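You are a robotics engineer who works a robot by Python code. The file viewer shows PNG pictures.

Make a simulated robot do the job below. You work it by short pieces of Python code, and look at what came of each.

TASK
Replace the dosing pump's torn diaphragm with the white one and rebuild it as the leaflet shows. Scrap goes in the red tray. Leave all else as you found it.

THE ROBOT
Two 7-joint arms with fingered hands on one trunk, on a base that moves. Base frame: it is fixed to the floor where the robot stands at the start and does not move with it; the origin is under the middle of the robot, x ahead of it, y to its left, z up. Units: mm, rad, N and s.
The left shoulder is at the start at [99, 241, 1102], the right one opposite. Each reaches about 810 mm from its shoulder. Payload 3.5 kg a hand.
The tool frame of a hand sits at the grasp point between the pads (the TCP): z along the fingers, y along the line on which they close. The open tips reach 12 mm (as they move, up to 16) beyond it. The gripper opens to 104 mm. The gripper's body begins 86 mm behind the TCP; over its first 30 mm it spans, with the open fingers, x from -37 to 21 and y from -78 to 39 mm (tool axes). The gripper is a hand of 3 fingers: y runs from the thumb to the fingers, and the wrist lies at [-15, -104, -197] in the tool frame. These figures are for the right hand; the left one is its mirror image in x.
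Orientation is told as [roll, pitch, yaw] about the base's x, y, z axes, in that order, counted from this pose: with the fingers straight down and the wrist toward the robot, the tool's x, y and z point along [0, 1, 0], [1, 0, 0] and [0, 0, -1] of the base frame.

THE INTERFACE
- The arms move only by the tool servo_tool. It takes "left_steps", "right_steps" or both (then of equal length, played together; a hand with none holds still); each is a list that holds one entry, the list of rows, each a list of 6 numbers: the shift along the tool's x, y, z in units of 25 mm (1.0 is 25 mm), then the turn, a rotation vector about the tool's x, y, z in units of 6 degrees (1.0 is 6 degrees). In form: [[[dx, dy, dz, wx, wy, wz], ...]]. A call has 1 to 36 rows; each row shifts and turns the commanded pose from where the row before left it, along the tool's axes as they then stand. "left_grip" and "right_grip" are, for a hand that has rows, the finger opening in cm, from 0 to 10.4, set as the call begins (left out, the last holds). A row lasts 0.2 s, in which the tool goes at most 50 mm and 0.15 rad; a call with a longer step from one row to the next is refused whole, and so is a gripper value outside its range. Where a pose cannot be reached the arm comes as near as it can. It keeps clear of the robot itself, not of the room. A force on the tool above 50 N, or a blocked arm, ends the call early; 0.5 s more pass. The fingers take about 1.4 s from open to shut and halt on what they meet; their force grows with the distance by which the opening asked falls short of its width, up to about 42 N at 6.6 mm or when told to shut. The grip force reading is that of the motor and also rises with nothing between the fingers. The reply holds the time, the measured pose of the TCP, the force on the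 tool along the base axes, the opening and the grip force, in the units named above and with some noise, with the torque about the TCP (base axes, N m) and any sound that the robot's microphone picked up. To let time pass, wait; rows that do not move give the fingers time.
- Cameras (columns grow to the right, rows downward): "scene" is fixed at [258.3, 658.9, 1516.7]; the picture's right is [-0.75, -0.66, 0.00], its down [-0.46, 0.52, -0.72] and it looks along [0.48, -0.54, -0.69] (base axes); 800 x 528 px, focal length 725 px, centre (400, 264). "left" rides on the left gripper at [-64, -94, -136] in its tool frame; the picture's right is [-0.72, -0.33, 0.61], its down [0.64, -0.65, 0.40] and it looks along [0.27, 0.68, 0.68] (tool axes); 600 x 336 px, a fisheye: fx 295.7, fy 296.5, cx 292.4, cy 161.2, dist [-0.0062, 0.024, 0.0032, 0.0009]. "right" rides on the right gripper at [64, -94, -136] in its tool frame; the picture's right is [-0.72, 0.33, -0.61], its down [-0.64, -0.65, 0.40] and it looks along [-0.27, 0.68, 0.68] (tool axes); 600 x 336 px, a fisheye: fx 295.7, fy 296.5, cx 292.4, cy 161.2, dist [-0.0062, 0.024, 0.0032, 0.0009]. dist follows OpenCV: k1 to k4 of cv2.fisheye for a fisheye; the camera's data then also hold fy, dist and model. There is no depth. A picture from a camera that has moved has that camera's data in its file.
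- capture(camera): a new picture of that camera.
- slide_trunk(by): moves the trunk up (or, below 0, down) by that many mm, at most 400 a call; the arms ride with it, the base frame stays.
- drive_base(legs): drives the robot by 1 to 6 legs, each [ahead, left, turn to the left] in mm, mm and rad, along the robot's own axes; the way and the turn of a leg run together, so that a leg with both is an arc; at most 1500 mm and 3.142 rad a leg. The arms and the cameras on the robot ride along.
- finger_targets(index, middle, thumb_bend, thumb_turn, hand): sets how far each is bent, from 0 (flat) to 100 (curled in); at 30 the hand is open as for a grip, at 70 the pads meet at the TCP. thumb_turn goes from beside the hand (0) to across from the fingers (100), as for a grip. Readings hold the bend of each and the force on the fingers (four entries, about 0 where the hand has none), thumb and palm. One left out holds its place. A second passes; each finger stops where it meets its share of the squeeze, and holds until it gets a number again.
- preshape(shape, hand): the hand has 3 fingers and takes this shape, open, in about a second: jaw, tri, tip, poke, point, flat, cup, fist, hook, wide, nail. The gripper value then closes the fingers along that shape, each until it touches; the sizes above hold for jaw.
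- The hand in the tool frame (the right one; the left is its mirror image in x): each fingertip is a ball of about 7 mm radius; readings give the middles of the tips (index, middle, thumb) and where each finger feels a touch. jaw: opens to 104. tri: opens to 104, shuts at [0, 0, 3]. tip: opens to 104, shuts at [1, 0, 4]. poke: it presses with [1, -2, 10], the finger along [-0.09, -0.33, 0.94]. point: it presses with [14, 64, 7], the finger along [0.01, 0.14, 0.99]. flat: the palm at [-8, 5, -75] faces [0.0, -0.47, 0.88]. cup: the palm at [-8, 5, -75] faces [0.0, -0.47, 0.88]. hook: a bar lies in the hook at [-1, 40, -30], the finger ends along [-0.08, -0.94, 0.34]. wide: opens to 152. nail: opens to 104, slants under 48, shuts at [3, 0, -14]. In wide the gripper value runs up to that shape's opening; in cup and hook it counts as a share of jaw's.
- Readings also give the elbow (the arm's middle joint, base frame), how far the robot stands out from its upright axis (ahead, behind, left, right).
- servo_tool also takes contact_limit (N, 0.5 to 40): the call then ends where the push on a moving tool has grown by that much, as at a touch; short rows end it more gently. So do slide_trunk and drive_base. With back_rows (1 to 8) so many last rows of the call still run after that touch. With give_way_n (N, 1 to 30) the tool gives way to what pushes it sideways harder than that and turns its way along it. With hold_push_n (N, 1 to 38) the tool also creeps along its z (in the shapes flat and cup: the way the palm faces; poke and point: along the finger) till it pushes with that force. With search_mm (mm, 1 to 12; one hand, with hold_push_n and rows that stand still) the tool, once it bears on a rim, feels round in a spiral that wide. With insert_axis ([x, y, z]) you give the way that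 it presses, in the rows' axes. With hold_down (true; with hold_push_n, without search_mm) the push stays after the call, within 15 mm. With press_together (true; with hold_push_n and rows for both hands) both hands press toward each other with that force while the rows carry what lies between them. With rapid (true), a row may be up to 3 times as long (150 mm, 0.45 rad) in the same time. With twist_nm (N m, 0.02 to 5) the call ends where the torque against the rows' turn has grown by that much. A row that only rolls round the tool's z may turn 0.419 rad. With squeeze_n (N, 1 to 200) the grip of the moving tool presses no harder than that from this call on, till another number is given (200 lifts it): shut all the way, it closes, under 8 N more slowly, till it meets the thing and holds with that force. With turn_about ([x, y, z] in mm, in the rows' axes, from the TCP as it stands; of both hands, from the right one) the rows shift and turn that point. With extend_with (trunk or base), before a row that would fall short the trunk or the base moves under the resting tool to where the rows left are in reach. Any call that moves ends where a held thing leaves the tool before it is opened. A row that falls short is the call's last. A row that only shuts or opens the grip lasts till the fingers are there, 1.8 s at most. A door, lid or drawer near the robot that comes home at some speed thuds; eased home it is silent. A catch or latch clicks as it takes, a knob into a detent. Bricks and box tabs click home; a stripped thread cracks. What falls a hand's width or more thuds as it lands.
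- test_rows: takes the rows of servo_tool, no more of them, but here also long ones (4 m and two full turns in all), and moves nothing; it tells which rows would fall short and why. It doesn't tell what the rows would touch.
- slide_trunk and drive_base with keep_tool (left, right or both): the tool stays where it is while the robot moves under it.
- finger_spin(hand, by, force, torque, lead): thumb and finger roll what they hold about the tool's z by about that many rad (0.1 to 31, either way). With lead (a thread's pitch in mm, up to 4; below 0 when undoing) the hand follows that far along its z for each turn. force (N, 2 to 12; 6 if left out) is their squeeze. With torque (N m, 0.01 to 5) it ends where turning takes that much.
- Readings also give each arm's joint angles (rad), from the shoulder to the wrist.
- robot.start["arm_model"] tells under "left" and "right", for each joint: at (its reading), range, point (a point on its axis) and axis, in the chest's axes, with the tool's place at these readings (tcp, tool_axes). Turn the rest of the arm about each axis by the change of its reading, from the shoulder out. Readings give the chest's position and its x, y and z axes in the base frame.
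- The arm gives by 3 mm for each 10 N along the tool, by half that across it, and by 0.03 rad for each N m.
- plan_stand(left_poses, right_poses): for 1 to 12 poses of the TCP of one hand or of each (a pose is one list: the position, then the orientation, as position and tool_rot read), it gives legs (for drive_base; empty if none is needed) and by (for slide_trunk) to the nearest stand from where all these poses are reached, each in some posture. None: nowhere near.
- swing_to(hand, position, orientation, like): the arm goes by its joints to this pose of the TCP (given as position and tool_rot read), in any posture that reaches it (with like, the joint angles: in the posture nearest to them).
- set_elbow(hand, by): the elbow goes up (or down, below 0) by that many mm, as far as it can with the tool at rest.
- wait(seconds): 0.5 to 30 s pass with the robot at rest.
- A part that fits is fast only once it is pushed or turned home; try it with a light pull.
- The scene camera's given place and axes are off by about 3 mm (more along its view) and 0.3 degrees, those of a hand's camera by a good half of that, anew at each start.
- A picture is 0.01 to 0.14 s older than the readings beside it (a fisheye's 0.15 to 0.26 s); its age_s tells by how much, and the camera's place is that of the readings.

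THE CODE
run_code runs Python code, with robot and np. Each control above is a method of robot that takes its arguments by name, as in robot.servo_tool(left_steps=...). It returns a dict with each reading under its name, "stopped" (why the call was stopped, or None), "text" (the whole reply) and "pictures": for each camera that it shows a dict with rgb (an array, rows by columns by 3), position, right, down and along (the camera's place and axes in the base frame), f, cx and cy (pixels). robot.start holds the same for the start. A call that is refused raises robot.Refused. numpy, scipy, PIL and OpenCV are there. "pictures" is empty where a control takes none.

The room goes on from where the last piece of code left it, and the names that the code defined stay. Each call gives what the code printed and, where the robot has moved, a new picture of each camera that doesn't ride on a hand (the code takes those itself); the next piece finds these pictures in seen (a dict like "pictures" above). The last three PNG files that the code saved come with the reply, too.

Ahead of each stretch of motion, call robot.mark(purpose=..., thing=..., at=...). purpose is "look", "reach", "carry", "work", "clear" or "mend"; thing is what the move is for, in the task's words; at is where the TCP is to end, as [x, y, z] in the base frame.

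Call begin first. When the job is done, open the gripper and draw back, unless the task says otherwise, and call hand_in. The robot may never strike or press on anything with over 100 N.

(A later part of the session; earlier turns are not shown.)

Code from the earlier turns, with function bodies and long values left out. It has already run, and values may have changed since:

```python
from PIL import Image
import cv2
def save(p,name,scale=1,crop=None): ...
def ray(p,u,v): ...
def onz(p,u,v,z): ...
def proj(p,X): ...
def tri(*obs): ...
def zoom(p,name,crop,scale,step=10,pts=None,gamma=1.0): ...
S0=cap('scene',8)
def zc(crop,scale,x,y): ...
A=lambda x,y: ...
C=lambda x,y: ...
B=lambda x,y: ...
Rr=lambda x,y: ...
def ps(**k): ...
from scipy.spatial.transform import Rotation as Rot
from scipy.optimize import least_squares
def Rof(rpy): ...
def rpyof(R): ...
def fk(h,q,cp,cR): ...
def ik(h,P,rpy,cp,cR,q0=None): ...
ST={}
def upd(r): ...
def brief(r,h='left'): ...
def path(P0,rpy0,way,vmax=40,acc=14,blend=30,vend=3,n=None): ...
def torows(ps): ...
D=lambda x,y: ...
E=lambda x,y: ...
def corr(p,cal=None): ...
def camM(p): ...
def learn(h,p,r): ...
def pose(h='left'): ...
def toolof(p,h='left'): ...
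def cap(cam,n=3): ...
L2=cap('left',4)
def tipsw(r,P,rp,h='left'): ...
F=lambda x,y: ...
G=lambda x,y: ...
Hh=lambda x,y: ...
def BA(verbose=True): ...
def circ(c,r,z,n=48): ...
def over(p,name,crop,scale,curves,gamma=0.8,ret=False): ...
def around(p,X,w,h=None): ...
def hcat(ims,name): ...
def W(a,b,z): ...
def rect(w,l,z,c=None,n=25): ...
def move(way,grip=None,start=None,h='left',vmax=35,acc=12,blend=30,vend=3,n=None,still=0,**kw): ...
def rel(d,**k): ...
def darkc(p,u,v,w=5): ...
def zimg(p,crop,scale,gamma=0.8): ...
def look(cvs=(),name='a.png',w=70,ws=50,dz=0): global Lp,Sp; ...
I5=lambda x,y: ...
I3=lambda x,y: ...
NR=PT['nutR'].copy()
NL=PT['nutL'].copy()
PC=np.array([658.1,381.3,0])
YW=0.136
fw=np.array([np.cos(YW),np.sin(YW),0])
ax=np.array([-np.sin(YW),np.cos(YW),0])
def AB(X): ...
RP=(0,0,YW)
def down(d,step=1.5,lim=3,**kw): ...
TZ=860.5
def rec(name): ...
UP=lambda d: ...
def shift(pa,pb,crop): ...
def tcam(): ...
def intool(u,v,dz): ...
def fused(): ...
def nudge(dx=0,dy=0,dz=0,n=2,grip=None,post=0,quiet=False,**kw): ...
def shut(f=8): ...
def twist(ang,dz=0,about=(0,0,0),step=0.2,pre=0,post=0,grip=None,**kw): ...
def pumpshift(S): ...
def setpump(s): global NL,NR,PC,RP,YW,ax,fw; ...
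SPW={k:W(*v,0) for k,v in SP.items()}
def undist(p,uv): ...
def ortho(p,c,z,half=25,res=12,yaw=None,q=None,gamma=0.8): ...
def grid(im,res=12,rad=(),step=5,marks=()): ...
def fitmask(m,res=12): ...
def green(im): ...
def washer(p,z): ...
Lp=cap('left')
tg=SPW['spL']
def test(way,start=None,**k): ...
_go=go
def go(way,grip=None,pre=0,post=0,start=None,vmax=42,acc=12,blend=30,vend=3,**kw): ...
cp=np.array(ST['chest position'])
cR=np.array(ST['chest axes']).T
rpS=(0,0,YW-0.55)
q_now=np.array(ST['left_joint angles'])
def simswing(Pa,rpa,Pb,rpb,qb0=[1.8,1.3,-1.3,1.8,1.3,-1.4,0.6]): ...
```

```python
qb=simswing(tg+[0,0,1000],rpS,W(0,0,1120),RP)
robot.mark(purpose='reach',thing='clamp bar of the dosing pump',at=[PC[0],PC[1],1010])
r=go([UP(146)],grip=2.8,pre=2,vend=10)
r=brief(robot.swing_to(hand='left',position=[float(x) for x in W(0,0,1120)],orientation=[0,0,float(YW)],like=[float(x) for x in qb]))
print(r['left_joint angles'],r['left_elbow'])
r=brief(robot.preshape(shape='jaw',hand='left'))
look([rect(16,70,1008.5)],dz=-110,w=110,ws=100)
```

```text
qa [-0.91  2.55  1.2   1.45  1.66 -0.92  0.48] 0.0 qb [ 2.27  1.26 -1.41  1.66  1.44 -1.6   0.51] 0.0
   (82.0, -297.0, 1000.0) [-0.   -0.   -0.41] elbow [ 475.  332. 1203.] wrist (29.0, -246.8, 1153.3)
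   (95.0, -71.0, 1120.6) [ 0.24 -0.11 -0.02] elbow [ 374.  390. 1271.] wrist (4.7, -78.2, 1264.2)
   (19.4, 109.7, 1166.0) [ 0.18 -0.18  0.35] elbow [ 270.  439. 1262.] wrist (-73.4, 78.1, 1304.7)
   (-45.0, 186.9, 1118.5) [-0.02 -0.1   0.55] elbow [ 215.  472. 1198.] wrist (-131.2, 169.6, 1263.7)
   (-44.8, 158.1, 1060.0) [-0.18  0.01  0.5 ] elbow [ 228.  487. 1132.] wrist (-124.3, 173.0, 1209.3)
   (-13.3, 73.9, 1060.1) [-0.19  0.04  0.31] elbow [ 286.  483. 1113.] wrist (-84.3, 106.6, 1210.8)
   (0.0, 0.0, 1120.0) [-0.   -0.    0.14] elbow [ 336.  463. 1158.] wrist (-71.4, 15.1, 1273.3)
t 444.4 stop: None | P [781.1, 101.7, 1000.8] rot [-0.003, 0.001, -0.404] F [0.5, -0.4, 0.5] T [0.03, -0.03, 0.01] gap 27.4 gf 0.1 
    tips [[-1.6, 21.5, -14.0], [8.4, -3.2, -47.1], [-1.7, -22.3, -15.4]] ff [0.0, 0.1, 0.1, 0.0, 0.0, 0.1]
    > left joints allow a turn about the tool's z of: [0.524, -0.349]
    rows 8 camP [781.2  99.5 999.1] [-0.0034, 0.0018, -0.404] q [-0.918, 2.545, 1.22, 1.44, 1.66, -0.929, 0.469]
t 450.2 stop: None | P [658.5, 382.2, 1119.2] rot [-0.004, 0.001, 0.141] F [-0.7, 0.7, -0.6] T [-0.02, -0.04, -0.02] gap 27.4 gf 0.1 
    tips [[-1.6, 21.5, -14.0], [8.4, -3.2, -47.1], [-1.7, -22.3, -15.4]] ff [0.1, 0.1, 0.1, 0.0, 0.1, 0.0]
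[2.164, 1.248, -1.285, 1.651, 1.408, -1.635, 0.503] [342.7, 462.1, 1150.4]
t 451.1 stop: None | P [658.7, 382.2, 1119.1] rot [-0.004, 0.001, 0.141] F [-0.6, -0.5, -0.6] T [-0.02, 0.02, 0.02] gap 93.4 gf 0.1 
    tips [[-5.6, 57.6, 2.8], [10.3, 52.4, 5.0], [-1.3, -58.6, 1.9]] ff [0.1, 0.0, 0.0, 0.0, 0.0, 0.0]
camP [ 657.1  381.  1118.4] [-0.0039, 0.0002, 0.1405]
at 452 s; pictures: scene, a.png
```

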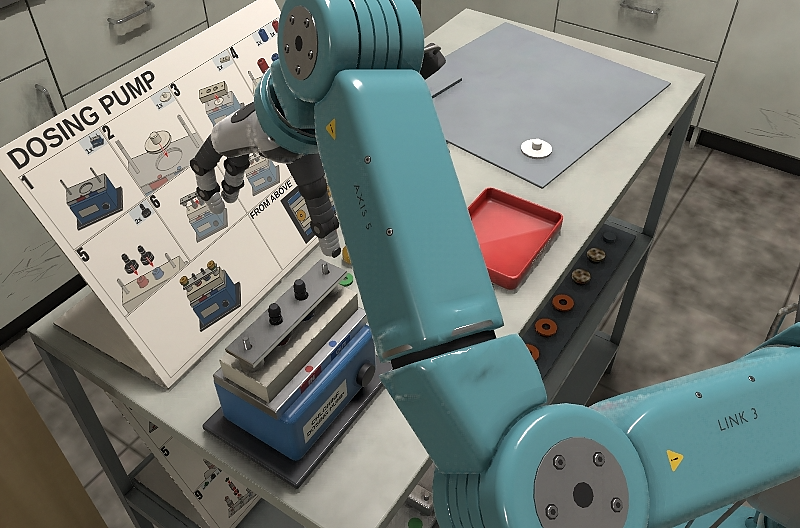

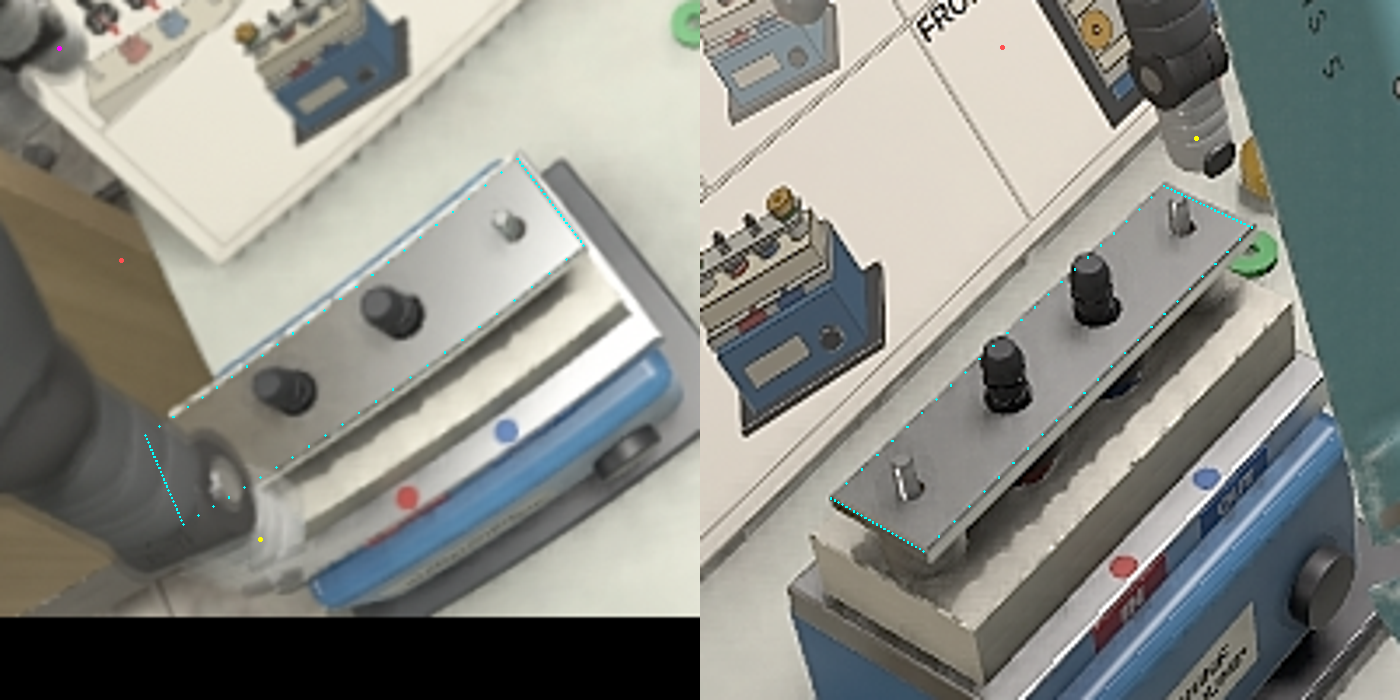

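```python
def blob(p,uv,col,w=9):
    u0,v0=np.round(uv).astype(int);H_,W_=p['rgb'].shape[:2]
    if not(w<=u0<W_-w and 3<=v0<H_-3): return None
    y0,y1=max(0,v0-w),min(H_,v0+w+1);a=p['rgb'][y0:y1,u0-w:u0+w+1].astype(float)
    s=a[...,0]-(a[...,1]+a[...,2])/2 if col=='red' else a[...,2]-(a[...,0]+a[...,1])/2
    pk=s[max(0,v0-y0-3):v0-y0+4,w-3:w+4].max()
    if pk<25: return None
    n,lab=cv2.connectedComponents((s>0.55*pk).astype(np.uint8));sub=np.where(np.pad(np.ones((7,7)),((max(0,v0-y0-3),20),(w-3,20)))[:s.shape[0],:s.shape[1]]>0,s,-1e9);k=lab.flat[sub.argmax()]
    m=(lab==k);md=cv2.dilate(m.astype(np.uint8),np.ones((3,3)))>0;wt=np.clip((s/pk-0.3)/0.5,0,1)*md;yy,xx=np.mgrid[y0:y1,u0-w:u0+w+1]
    return np.array([(wt*xx).sum(),(wt*yy).sum()])/wt.sum(),wt.sum()
DOT={'red':(-33.8,19.0,959.8),'blue':(-33.8,-19.0,959.8)}
def locate(p,extra=(),verbose=True):
    "shifts the picture's camera so that the pump's dots fit; returns the TCP in the pump's frame and the corrected picture"
    q=corr(p);ob=list(extra)
    for c,d in DOT.items():
        X=W(*d);b=blob(p,proj(q,X)[0],c)
        if b is not None: ob.append((X,b[0]));
        if verbose: print('   ',c,None if b is None else (b[0],round(b[1])),end='')
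    def mk(x):
        g=dict(q);g['position']=q['position']+x[:3];M=Rot.from_rotvec(x[3:]*0.001).as_matrix()@np.stack([q['right'],q['down'],q['along']],1);g['right'],g['down'],g['along']=M.T;return g
    s=least_squares(lambda x:np.r_[x[:3]/1.2,x[3:]/1.0,np.concatenate([(proj(mk(x),X)[0]-uv)/0.2 for X,uv in ob]) if ob else []],np.zeros(6))
    P,rp=toolof(p);Pt=P+s.x[:3];ab=np.array([(Pt-PC)@fw,(Pt-PC)@ax,Pt[2]])
    if verbose: print('\n    shift',s.x[:3],'res',(s.fun[6:]*0.2).round(2),'TCP a,b,z',ab.round(2),'yaw',round(rp[2]-YW,4))
    return ab,mk(s.x)
locate(Lp)
r=go([(W(0,-1,1009.5),RP)],grip=5.2,vmax=25,acc=10,post=1)
look([rect(16,70,1008.5)],w=100,ws=70)
ab,q=locate(Lp)
```

```text
red (array([390.64, 298.16]), 37)    blue (array([421.78, 277.16]), 37)
    shift [ 0.67 -0.57  0.03] res [-0.06 -0.09  0.07  0.06] TCP a,b,z [   0.28   -1.38 1118.46] yaw -0.0037
t 456.6 stop: None | P [658.5, 381.1, 1010.7] rot [0.002, 0.002, 0.147] F [0.0, -0.5, -0.2] T [0.02, 0.02, -0.01] gap 51.6 gf 0.1 
    tips [[-5.8, 33.6, 3.5], [10.9, 33.3, 3.7], [-0.2, -33.5, 3.5]] ff [0.0, 0.1, 0.1, 0.1, 0.1, 0.0]
    > left joints allow a turn about the tool's z of: [1.92, -2.443]
    rows 8 camP [ 657.5  380.9 1010.5] [0.0005, 0.0024, 0.1467] q [1.923, 1.401, -1.351, 1.862, 1.323, -1.367, 0.609]
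camP [ 657.5  380.9 1010.5] [0.0005, 0.0024, 0.1467]
    red (array([339.44, 295.52]), 74)    blue (array([383.06, 266.55]), 90)
    shift [ 0.62 -1.08  1.19] res [-0.27 -0.17  0.27  0.13] TCP a,b,z [   0.57   -2.04 1011.69] yaw 0.0026
at 457 s; pictures: scene, a.png
```

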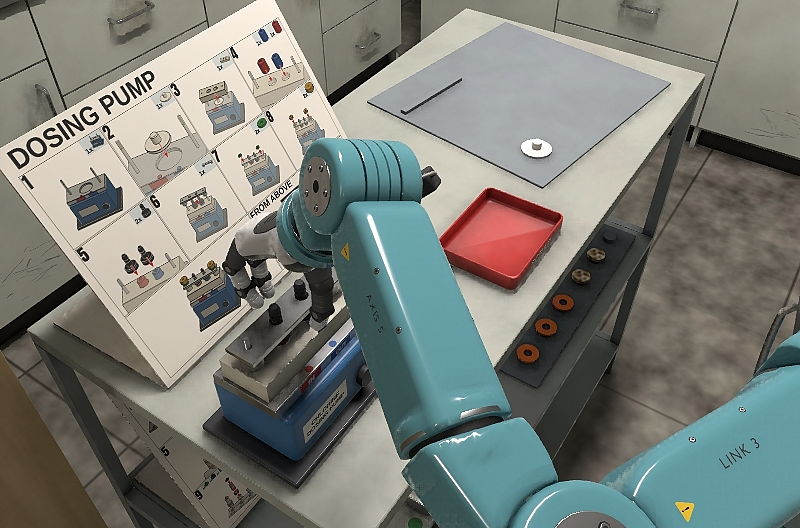

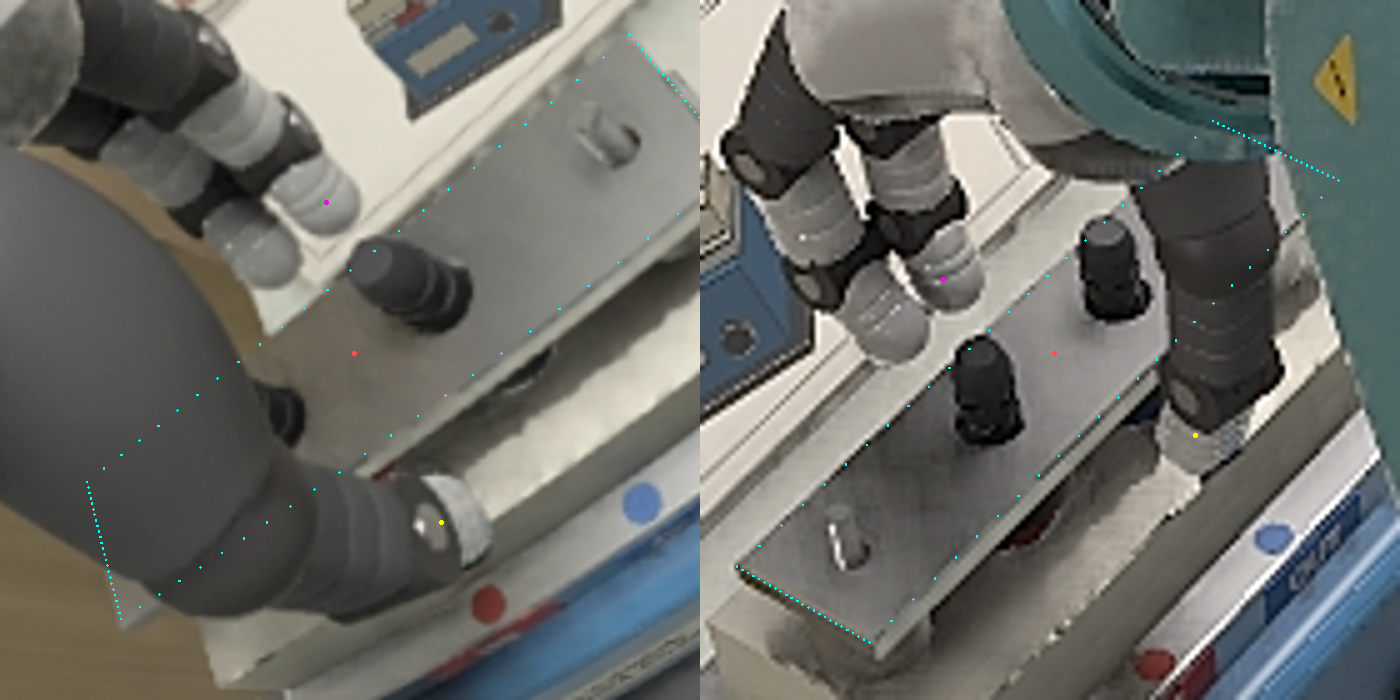

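```python
r=nudge(0.5,-0.4,-2.2,grip=4.0,quiet=True)
r=shut(12)
GB=cap('left');abB,_=locate(GB)
robot.mark(purpose='carry',thing='clamp bar, to the table',at=[SPW['bar'][0],SPW['bar'][1],884])
r=down(-48,4,6)
look([rect(16,70,1008.5)],w=120,ws=90,dz=-20)
```

```text
t 458.6 stop: None | P [658.0, 382.4, 1008.4] rot [0.002, 0.002, 0.147] F [1.0, 0.7, 0.2] T [0.02, -0.04, 0.02] gap 30.7 gf 11.5 
    tips [[-5.9, 20.2, 3.6], [11.4, 21.9, 3.8], [-0.2, -22.0, 2.4]] ff [7.9, 3.5, 0.1, 0.0, 9.8, 0.1]
    > left_mean force: [0.94, 0.45, -0.12]
    > left_touch: [[-6.1, 17.4, 4.1], [11.0, 17.0, 3.9], [-0.9, -17.1, 3.0]]
    > right_mean force: [0.26, 0.19, -0.24]
    > left joints allow a turn about the tool's z of: [1.92, -2.443]
    red (array([338.97, 293.18]), 78)    blue (array([383.25, 263.58]), 92)
    shift [-0.35 -0.4   0.35] res [-0.19 -0.19  0.19  0.18] TCP a,b,z [  -0.14   -0.32 1008.87] yaw 0.0029
t 460.2 stop: stopped in row 5 (left hand): the force on the tool changed by as much as was asked; the commanded pose now lies on the row's line, as far along as the tool got | P [657.5, 383.6, 1020.8] rot [0.002, 0.002, 0.147] F [2.3, 2.0, -2.9] T [-0.03, -0.05, 0.03] gap 29.8 gf 12.1 
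    tips [[-6.0, 22.1, 4.2], [11.4, 21.9, 3.8], [-0.2, -22.0, 2.4]] ff [8.6, 4.2, 0.0, 0.0, 9.7, 0.0]
    > left_touch: [[-6.3, 17.1, 4.0], [11.0, 17.4, 3.6], [0.4, -16.8, 2.8]]
    > left joints allow a turn about the tool's z of: [1.92, -2.443]
    > stopped in row 5 (left hand): the force on the tool changed by as much as was asked; the commanded pose now lies on the row's line, as far along as the tool got
    camP [ 656.4  381.5 1019. ] [0.0003, 0.0035, 0.146]
camP [ 656.4  381.5 1019. ] [0.0003, 0.0035, 0.146]
at 460 s; pictures: scene, a.png
```

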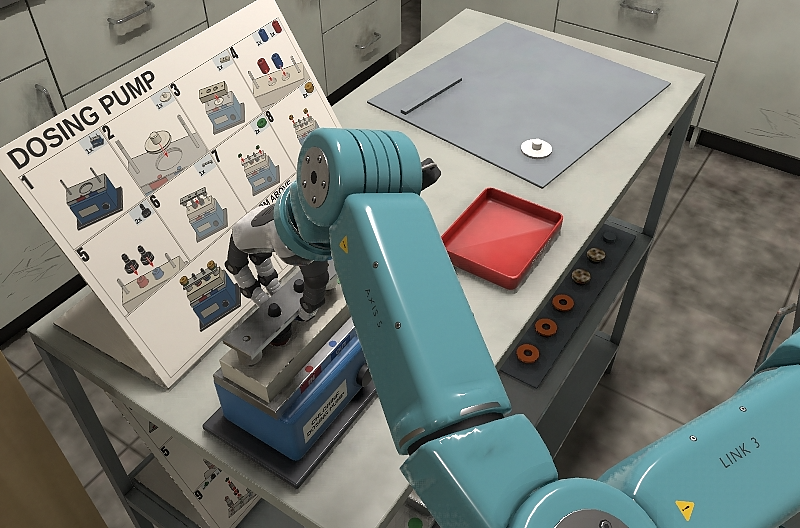

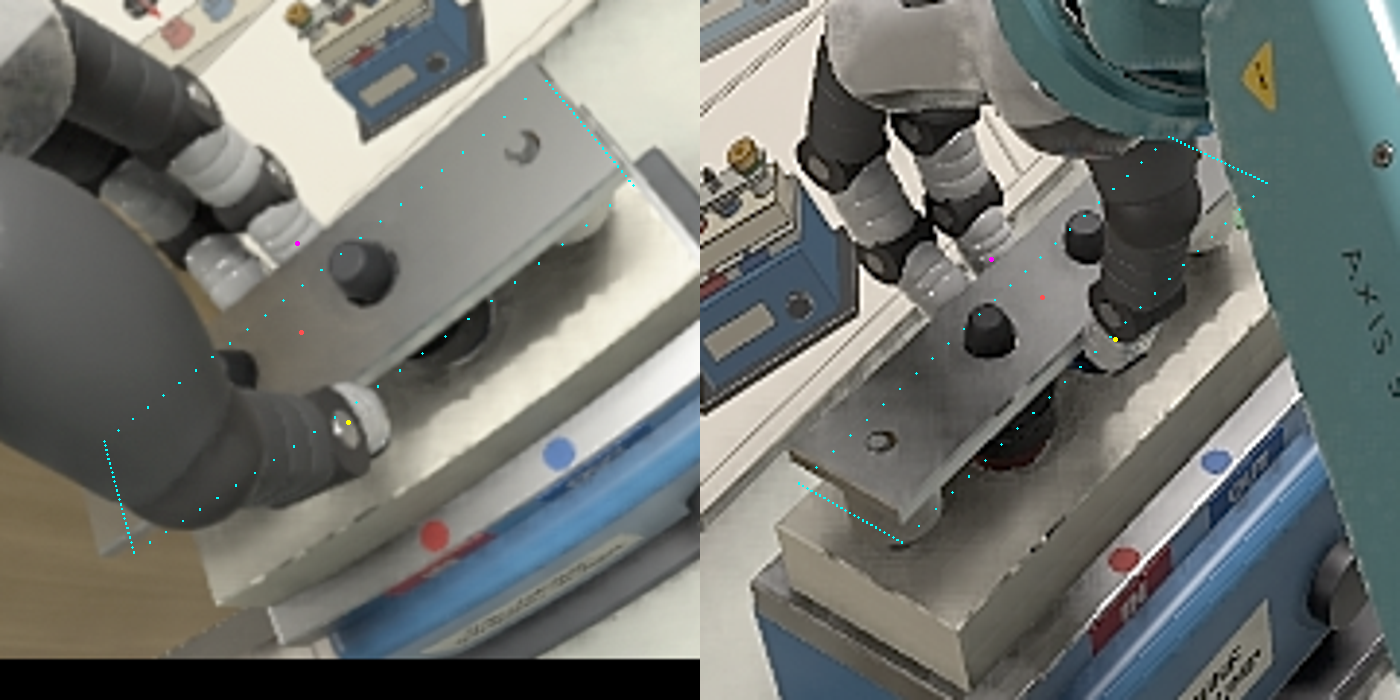

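```python
r=brief(robot.servo_tool(left_steps=[[[0.5/25,0.6/25,-1.5/25,0,0,0],[0,0.3/25,-3/25,0,0,0]]+[[0,0,-4/25,0,0,0]]*9],contact_limit=7))
look([rect(16,70,1008.5)],w=120,ws=90,dz=-30)
```

```text
t 462.7 stop: None | P [656.8, 384.2, 1061.5] rot [0.002, 0.002, 0.147] F [0.3, 0.5, -3.1] T [0.04, 0.02, 0.04] gap 29.7 gf 12.2 
    tips [[-5.6, 21.6, 4.1], [11.4, 21.9, 3.8], [0.0, -23.2, 2.8]] ff [7.4, 3.5, 0.0, 0.0, 10.9, 0.1]
    > left_touch: [[-6.3, 16.5, 3.8], [11.5, 17.0, 4.0], [0.4, -17.2, 3.8]]
    > left joints allow a turn about the tool's z of: [1.745, -2.094]
camP [ 656.6  381.  1061.4] [0.0009, 0.0036, 0.1448]
at 463 s; pictures: scene, a.png
```

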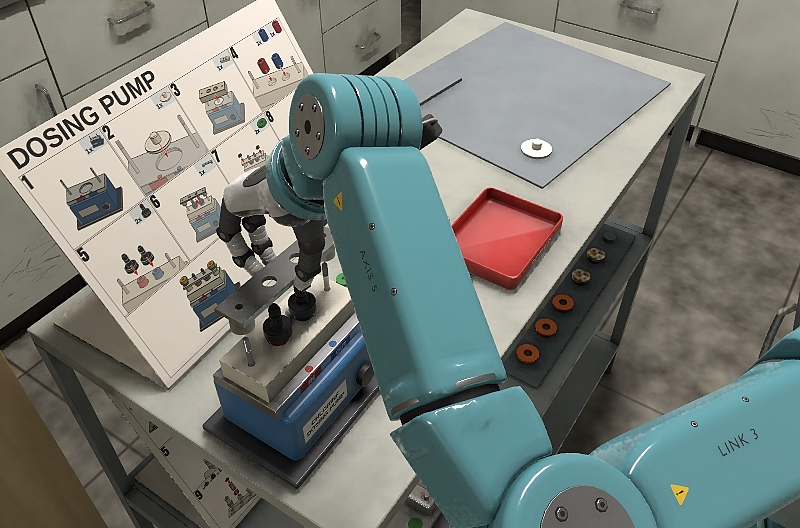

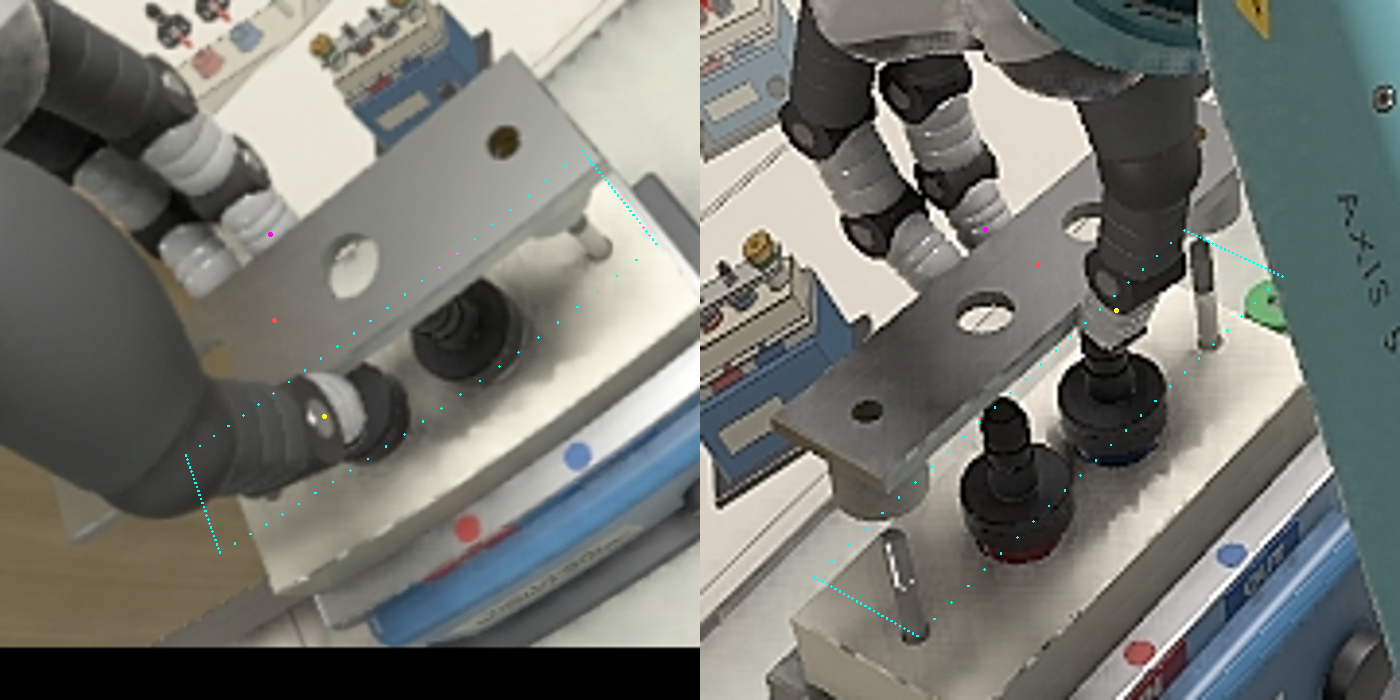

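```python
GB2=Lp
tg=SPW['bar']
r=go([(tg+[0,0,1070],RP),(tg+[0,0,892],RP)],vmax=32,acc=9,blend=40)
r=down(15,1.5,3)
look([rect(16,70,TZ+22.5,tg)],w=120,ws=90,dz=-5)
```

```text
t 464.1 stop: stopped in row 5 (left hand): the held thing left the tool; the commanded pose is now the measured one | P [666.4, 332.7, 1066.2] rot [0.002, 0.002, 0.147] F [0.2, -0.3, 0.3] T [0.0, -0.02, -0.03] gap 11.7 gf 0.0 
    tips [[-5.7, 11.4, 3.9], [10.6, 13.7, 3.9], [-0.6, -13.0, 3.7]] ff [0.1, 0.1, 0.0, 0.0, 0.0, 0.0]
    > left joints allow a turn about the tool's z of: [1.92, -2.094]
    > stopped in row 5 (left hand): the held thing left the tool; the commanded pose is now the measured one
    rows 16 camP [ 666.3  331.4 1063.9] [0.0006, 0.0018, 0.1455] q [2.011, 1.244, -1.29, 1.836, 1.335, -1.541, 0.703]
t 466.9 stop: None | P [666.0, 333.7, 1051.0] rot [0.004, 0.002, 0.147] F [0.1, -0.5, 0.1] T [0.02, 0.0, 0.02] gap 0.0 gf 12.1 
    tips [[-6.0, 3.5, 4.4], [10.6, 2.6, 1.4], [0.5, -3.4, 2.0]] ff [0.0, 0.0, 0.0, 0.0, 0.0, 0.1]
    > left joints allow a turn about the tool's z of: [1.92, -2.269]
    > heard: thud, thud
    camP [ 666.   332.2 1050.5] [0.0015, 0.0026, 0.1465]
camP [ 666.   332.2 1050.5] [0.0015, 0.0026, 0.1465]
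at 467 s; pictures: scene, a.png
```

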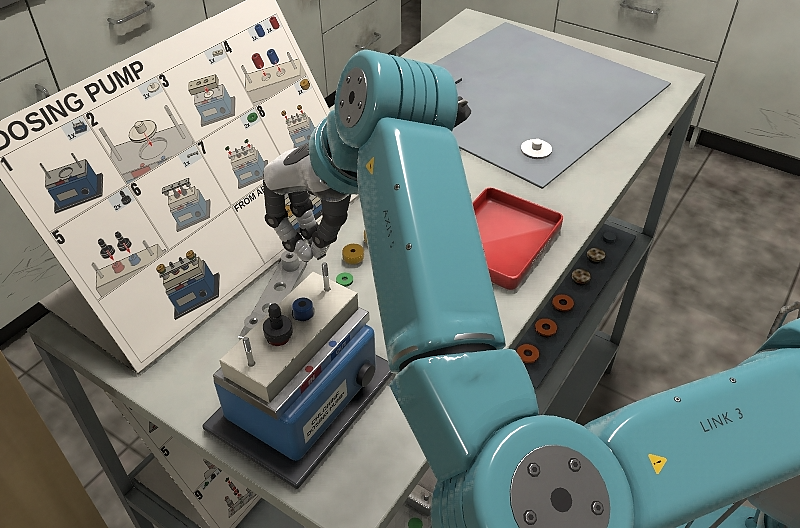

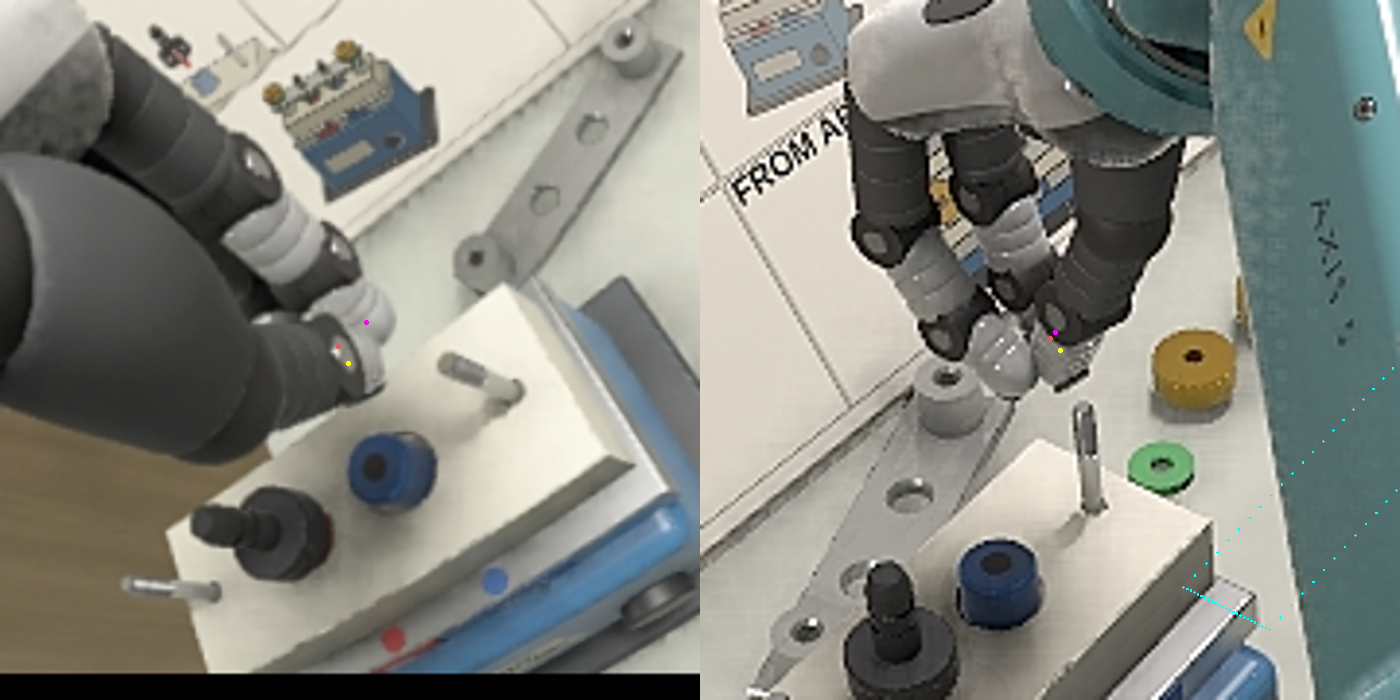

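```python
S7,L8=cap('scene',4),cap('left',4);R8=cap('right',3)
save(L8,'a.png',2.2);save(R8,'b.png',2)
zoom(S7,'c.png',(0,130,420,528),3,20)
```

```text
at 467 s; pictures: a.png, b.png, c.png
```

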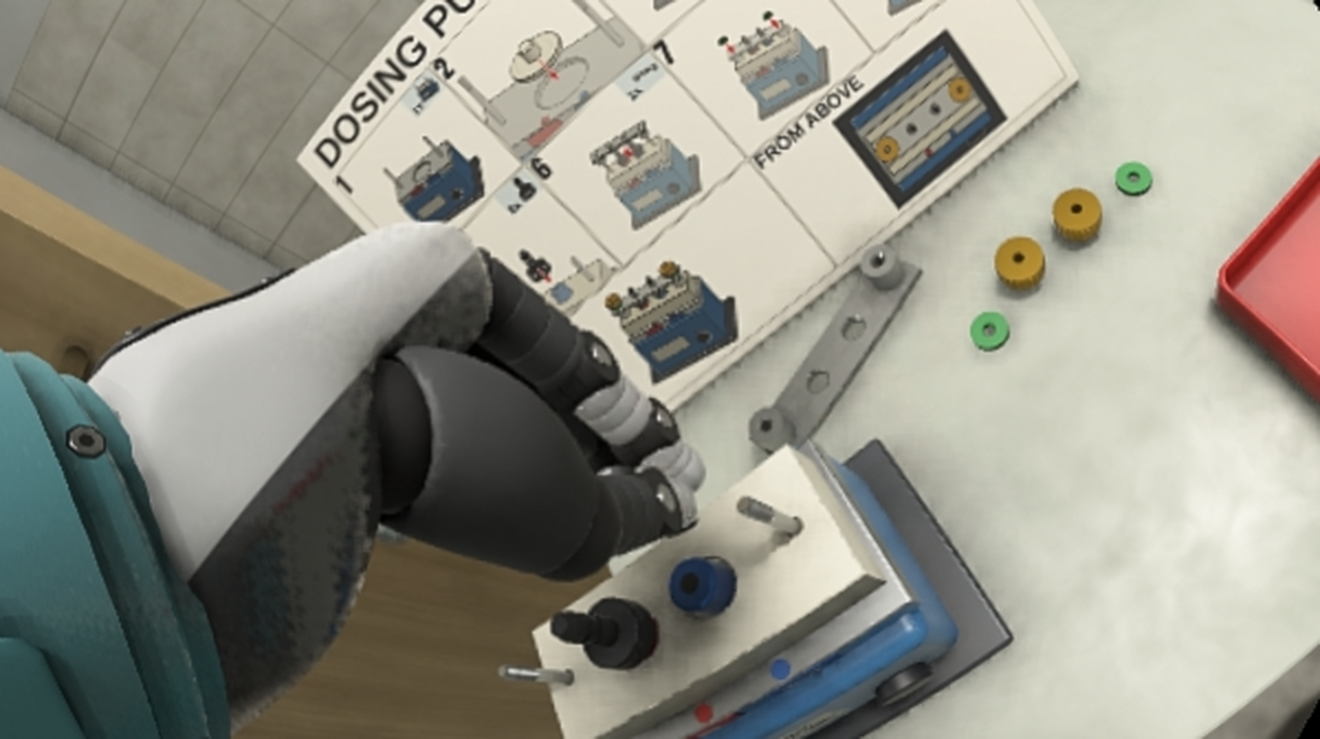

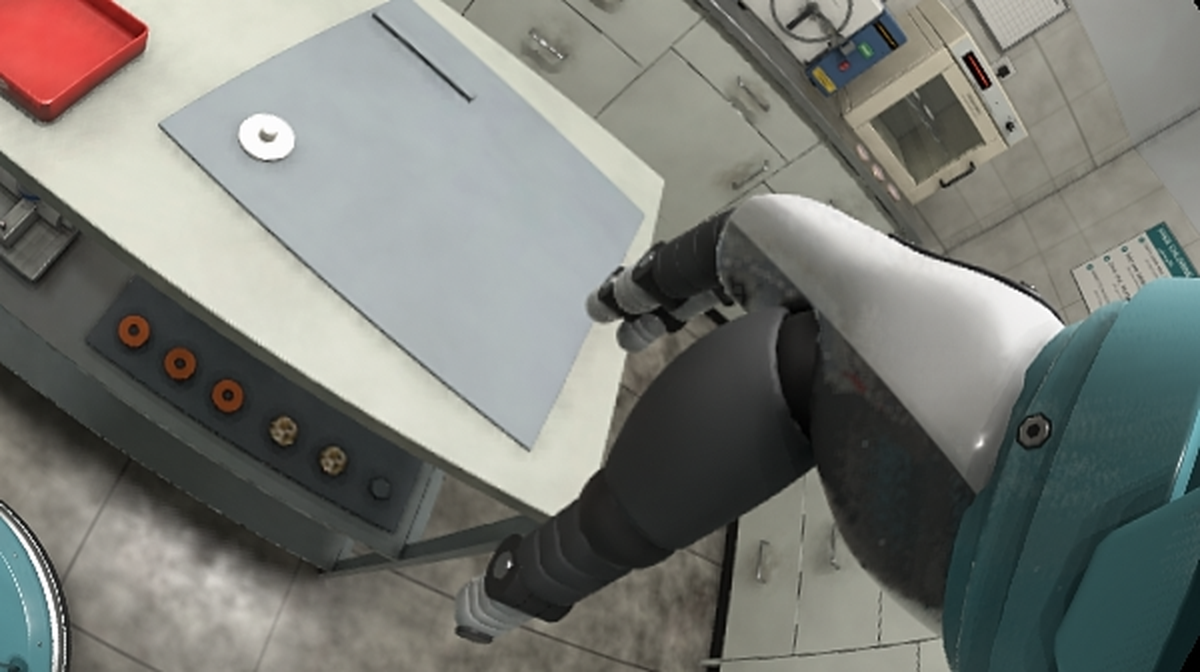

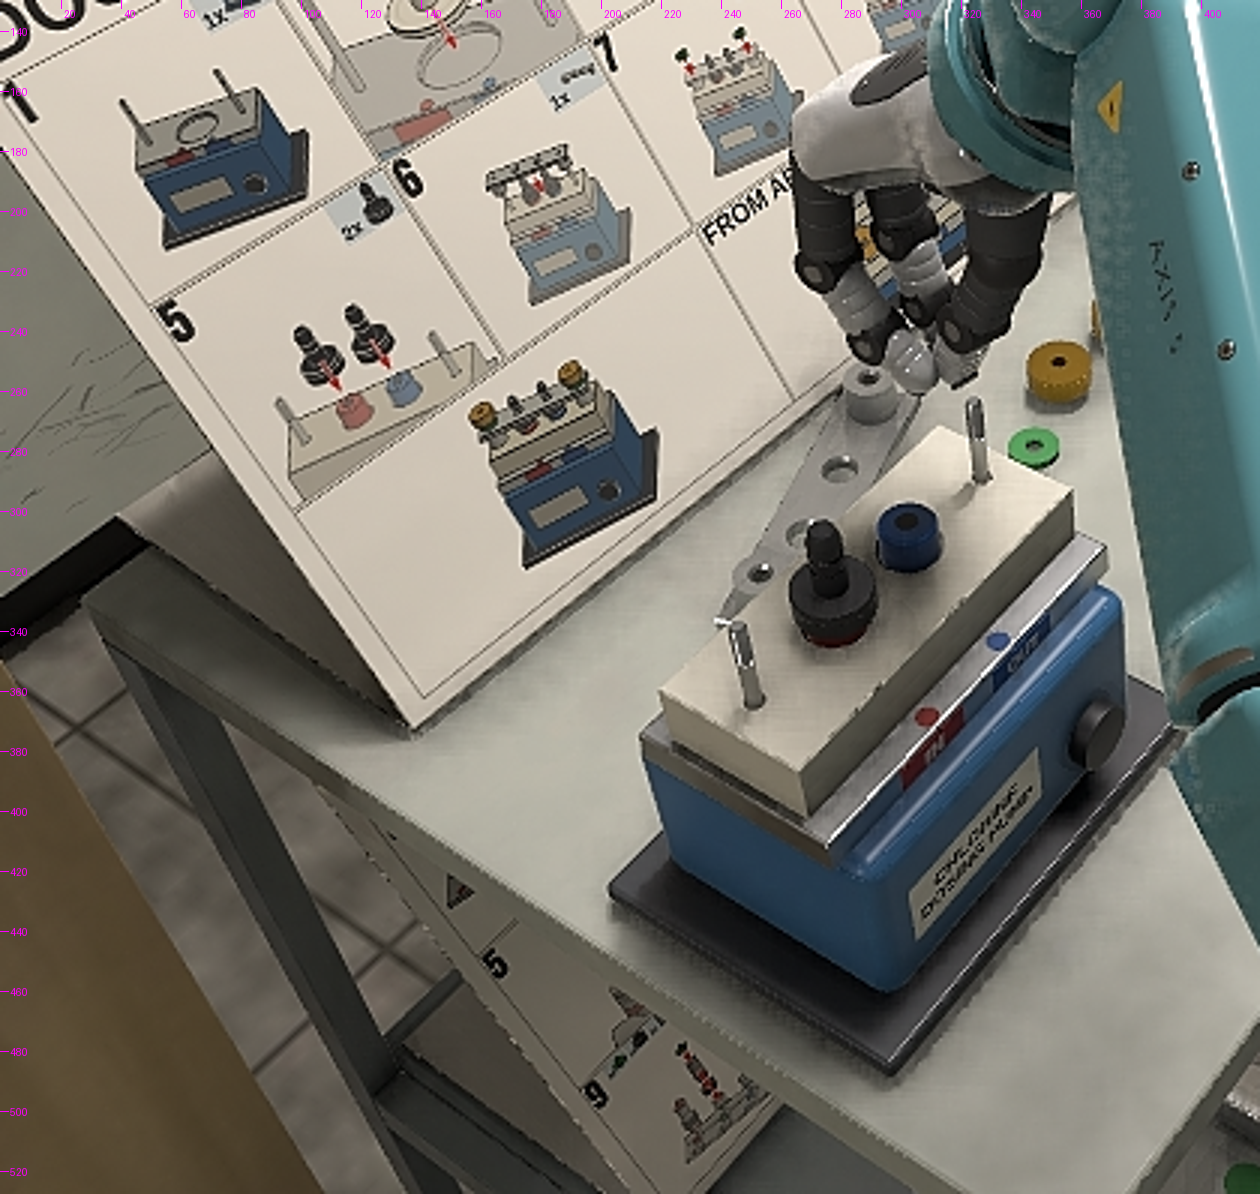

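```python
d=np.abs(cv2.GaussianBlur(S7['rgb'].astype(np.float32),(3,3),0)-cv2.GaussianBlur(S0['rgb'].astype(np.float32),(3,3),0)).mean(2)
Image.fromarray(np.clip(d*6,0,255).astype(np.uint8)).resize((1400,924)).save('a.png')
s=corr(S7);l=corr(L8)
a0=onz(s,168,389,TZ);a1=onz(s,137,375,TZ);print('leaflet left corner',AB(a0),AB(a1),np.linalg.norm(a1-a0))
b0=onz(corr(L2),*Hh(640,192)[1:],TZ);b1=onz(l,1079/2.2,82/2.2,TZ);print('right corner',AB(b0),AB(b1),np.linalg.norm(b1-b0))
print('bar feet',tri((s,*zc((0,130),3,868,379)),(l,880/2.2-.5,259/2.2-.5)),tri((s,*zc((0,130),3,760,573)),(l,765/2.2-.5,426/2.2-.5)))
pumpshift(S7)
c=W(60,-60,TZ)
hcat([grid(ortho(L8,c,TZ+3,half=(170,130),res=2),res=2,step=20),grid(ortho(S7,c,TZ+3,half=(170,130),res=2),res=2,step=20)],'b.png')
```

```text
leaflet left corner (136.6, 71.3, 860.5) (180.7, 76.8, 860.5) 44.48784203468031
right corner (151.5, -346.0, 860.5) (157.3, -340.1, 860.5) 8.213415499099975
bar feet (array([824.3, 250. , 880.6]), [0.6, 0.6]) (array([769.6, 354.6, 884.3]), [0.9, 0.9])
pump shift [-0.04 -0.07] turn 0.0176 n 1 res [-0.  0.]
at 467 s; pictures: a.png, b.png
```

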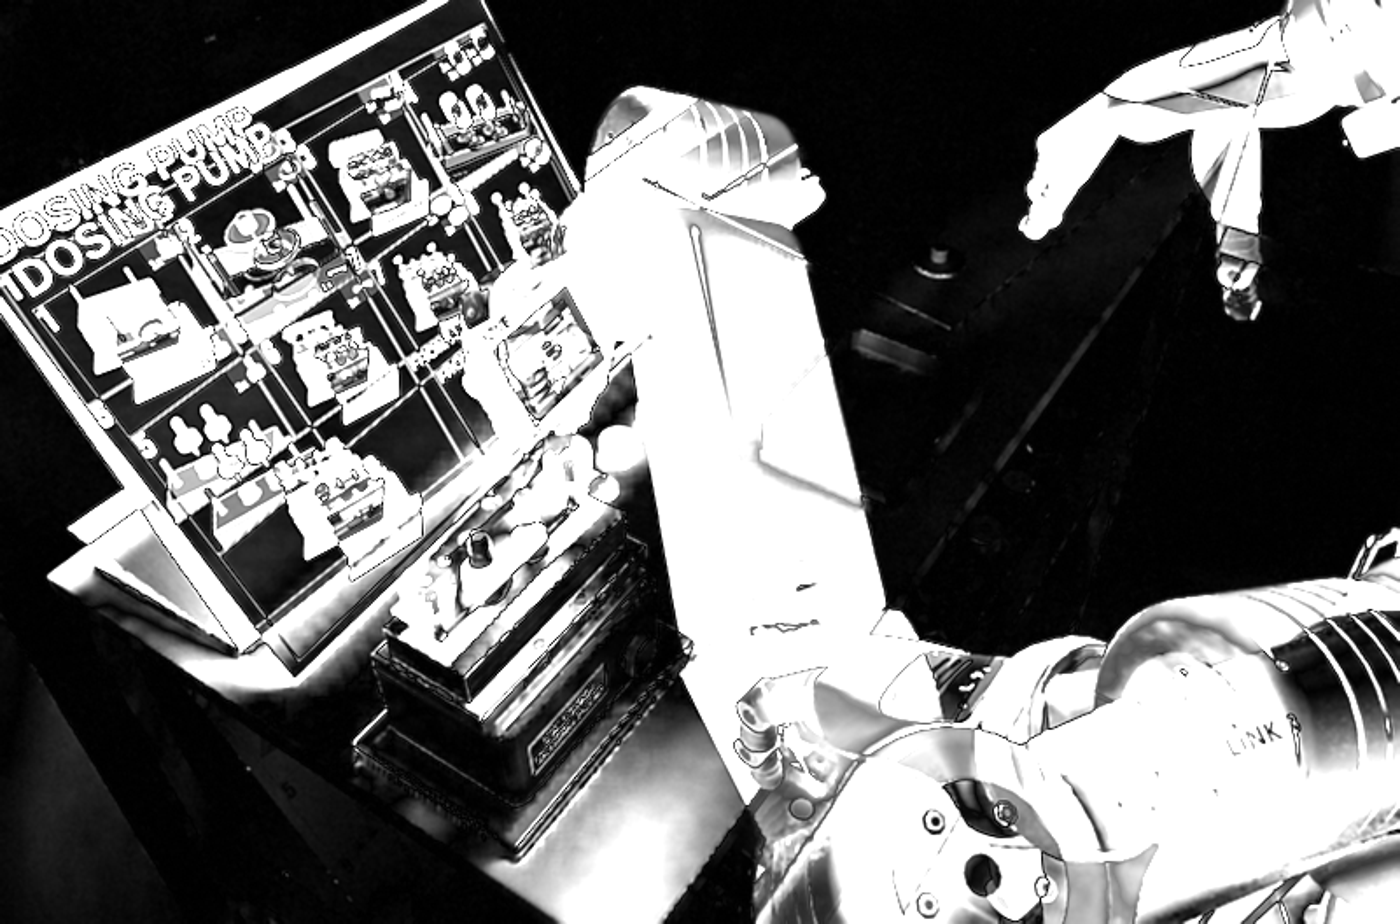

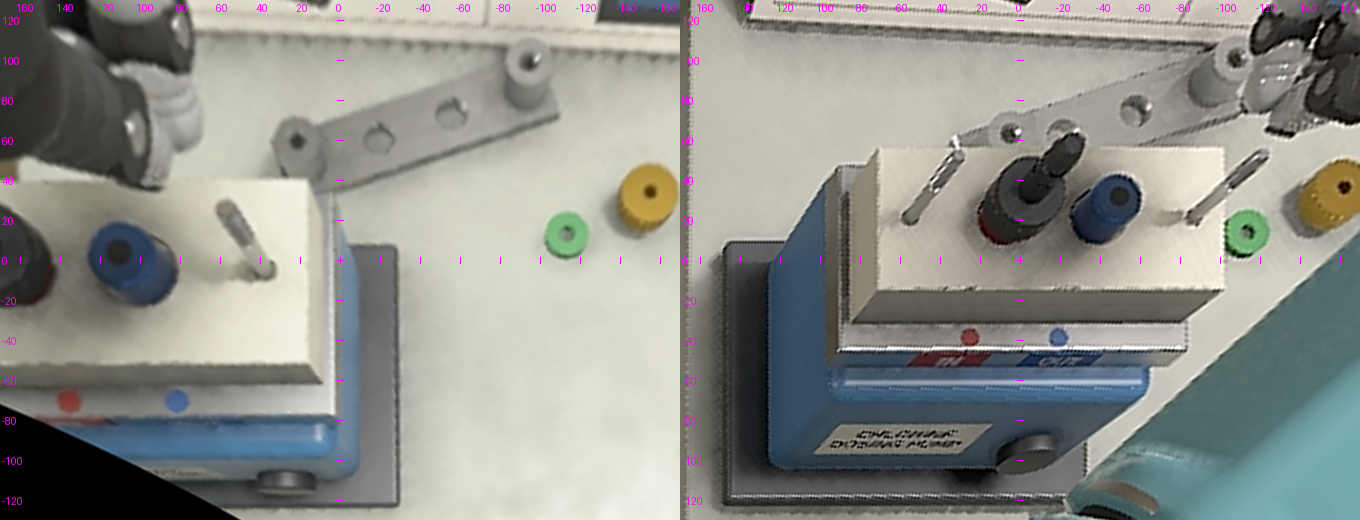

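```python
robot.mark(purpose='mend',thing='find the fallen nozzle behind the pump',at=[float(x) for x in W(25,-55,1090)])
r=go([(W(25,-55,1090),(0,0,1.55))],grip=4.0,vmax=40,acc=15)
L9=cap('left',4);S9=cap('scene',3);save(L9,'a.png',2.2)
```

```text
t 470.4 stop: None | P [689.7, 333.2, 1091.2] rot [0.0, 0.0, 1.552] F [-0.4, 0.2, 0.4] T [0.0, 0.01, -0.02] gap 40.3 gf 0.1 
    tips [[-6.0, 27.3, 4.0], [10.3, 27.2, 4.1], [0.0, -27.8, 3.1]] ff [0.0, 0.0, 0.0, 0.0, 0.0, 0.0]
    > left joints allow a turn about the tool's z of: [3.142, -0.524]
    rows 15 camP [ 690.6  332.  1091.2] [-0.0009, 0.0024, 1.5514] q [2.428, 0.719, -1.96, 1.381, 1.426, -2.023, 1.977]
at 470 s; pictures: scene, a.png
```

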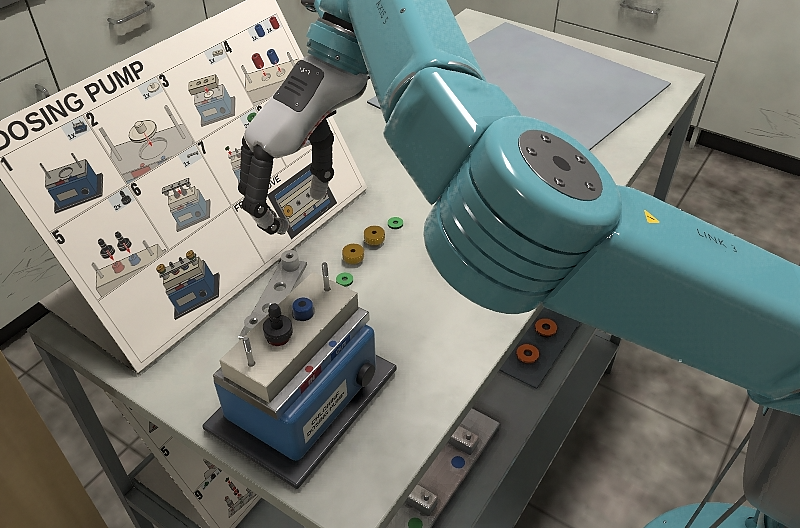

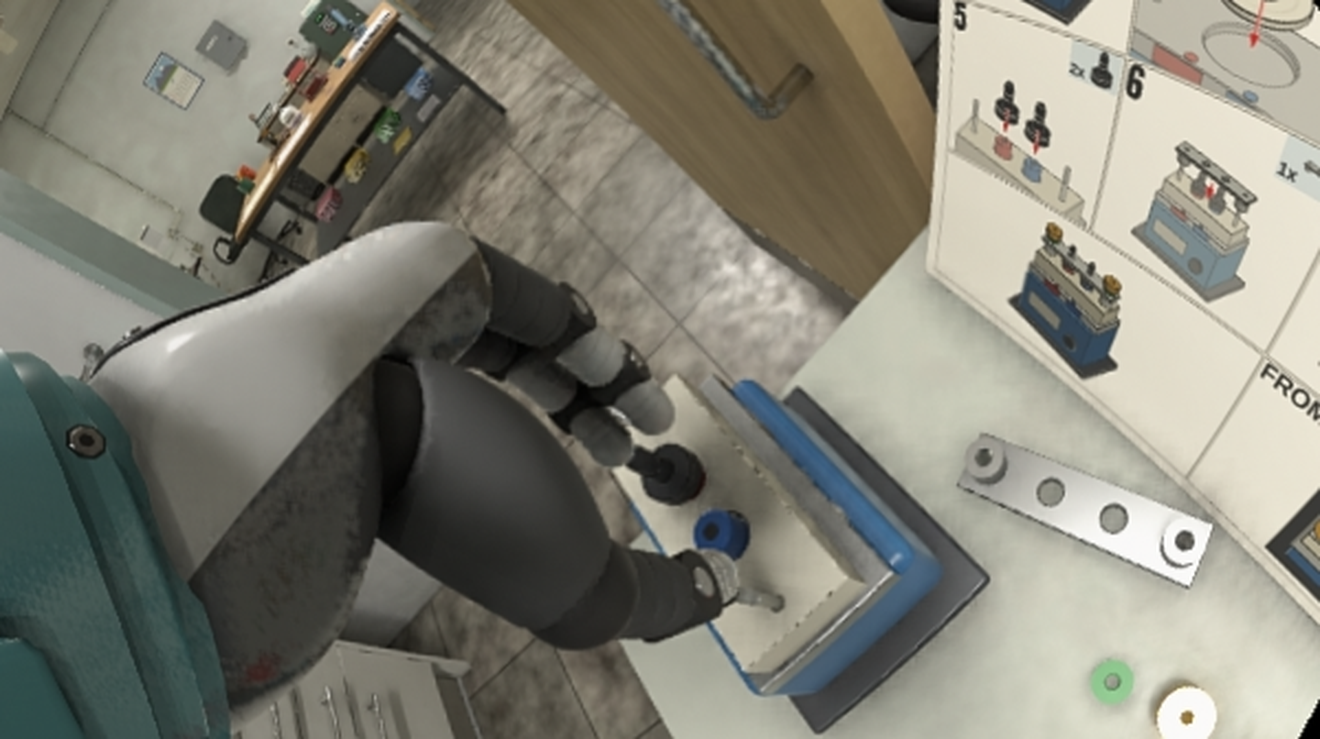

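```python
S9=cap('scene',8);R9=cap('right',4)
def dimg(pa,pb):
    a=cv2.GaussianBlur(pa['rgb'].astype(np.float32),(3,3),0).mean(2);b=cv2.GaussianBlur(pb['rgb'].astype(np.float32),(3,3),0).mean(2)
    d=np.log((b+8)/(a+8));d-=cv2.medianBlur(np.clip(d*100+128,0,255).astype(np.uint8),21)/100.-1.28
    return Image.fromarray(np.clip(128+d*300,0,255).astype(np.uint8))
dimg(S0,S9).resize((1600,1056),Image.BICUBIC).save('a.png')
zoom(S9,'b.png',(400,280,800,528),3.5,20,gamma=0.6)
zoom(S9,'c.png',(0,260,400,528),3.5,20,gamma=0.6)
```

```text
at 470 s; pictures: a.png, b.png, c.png
```

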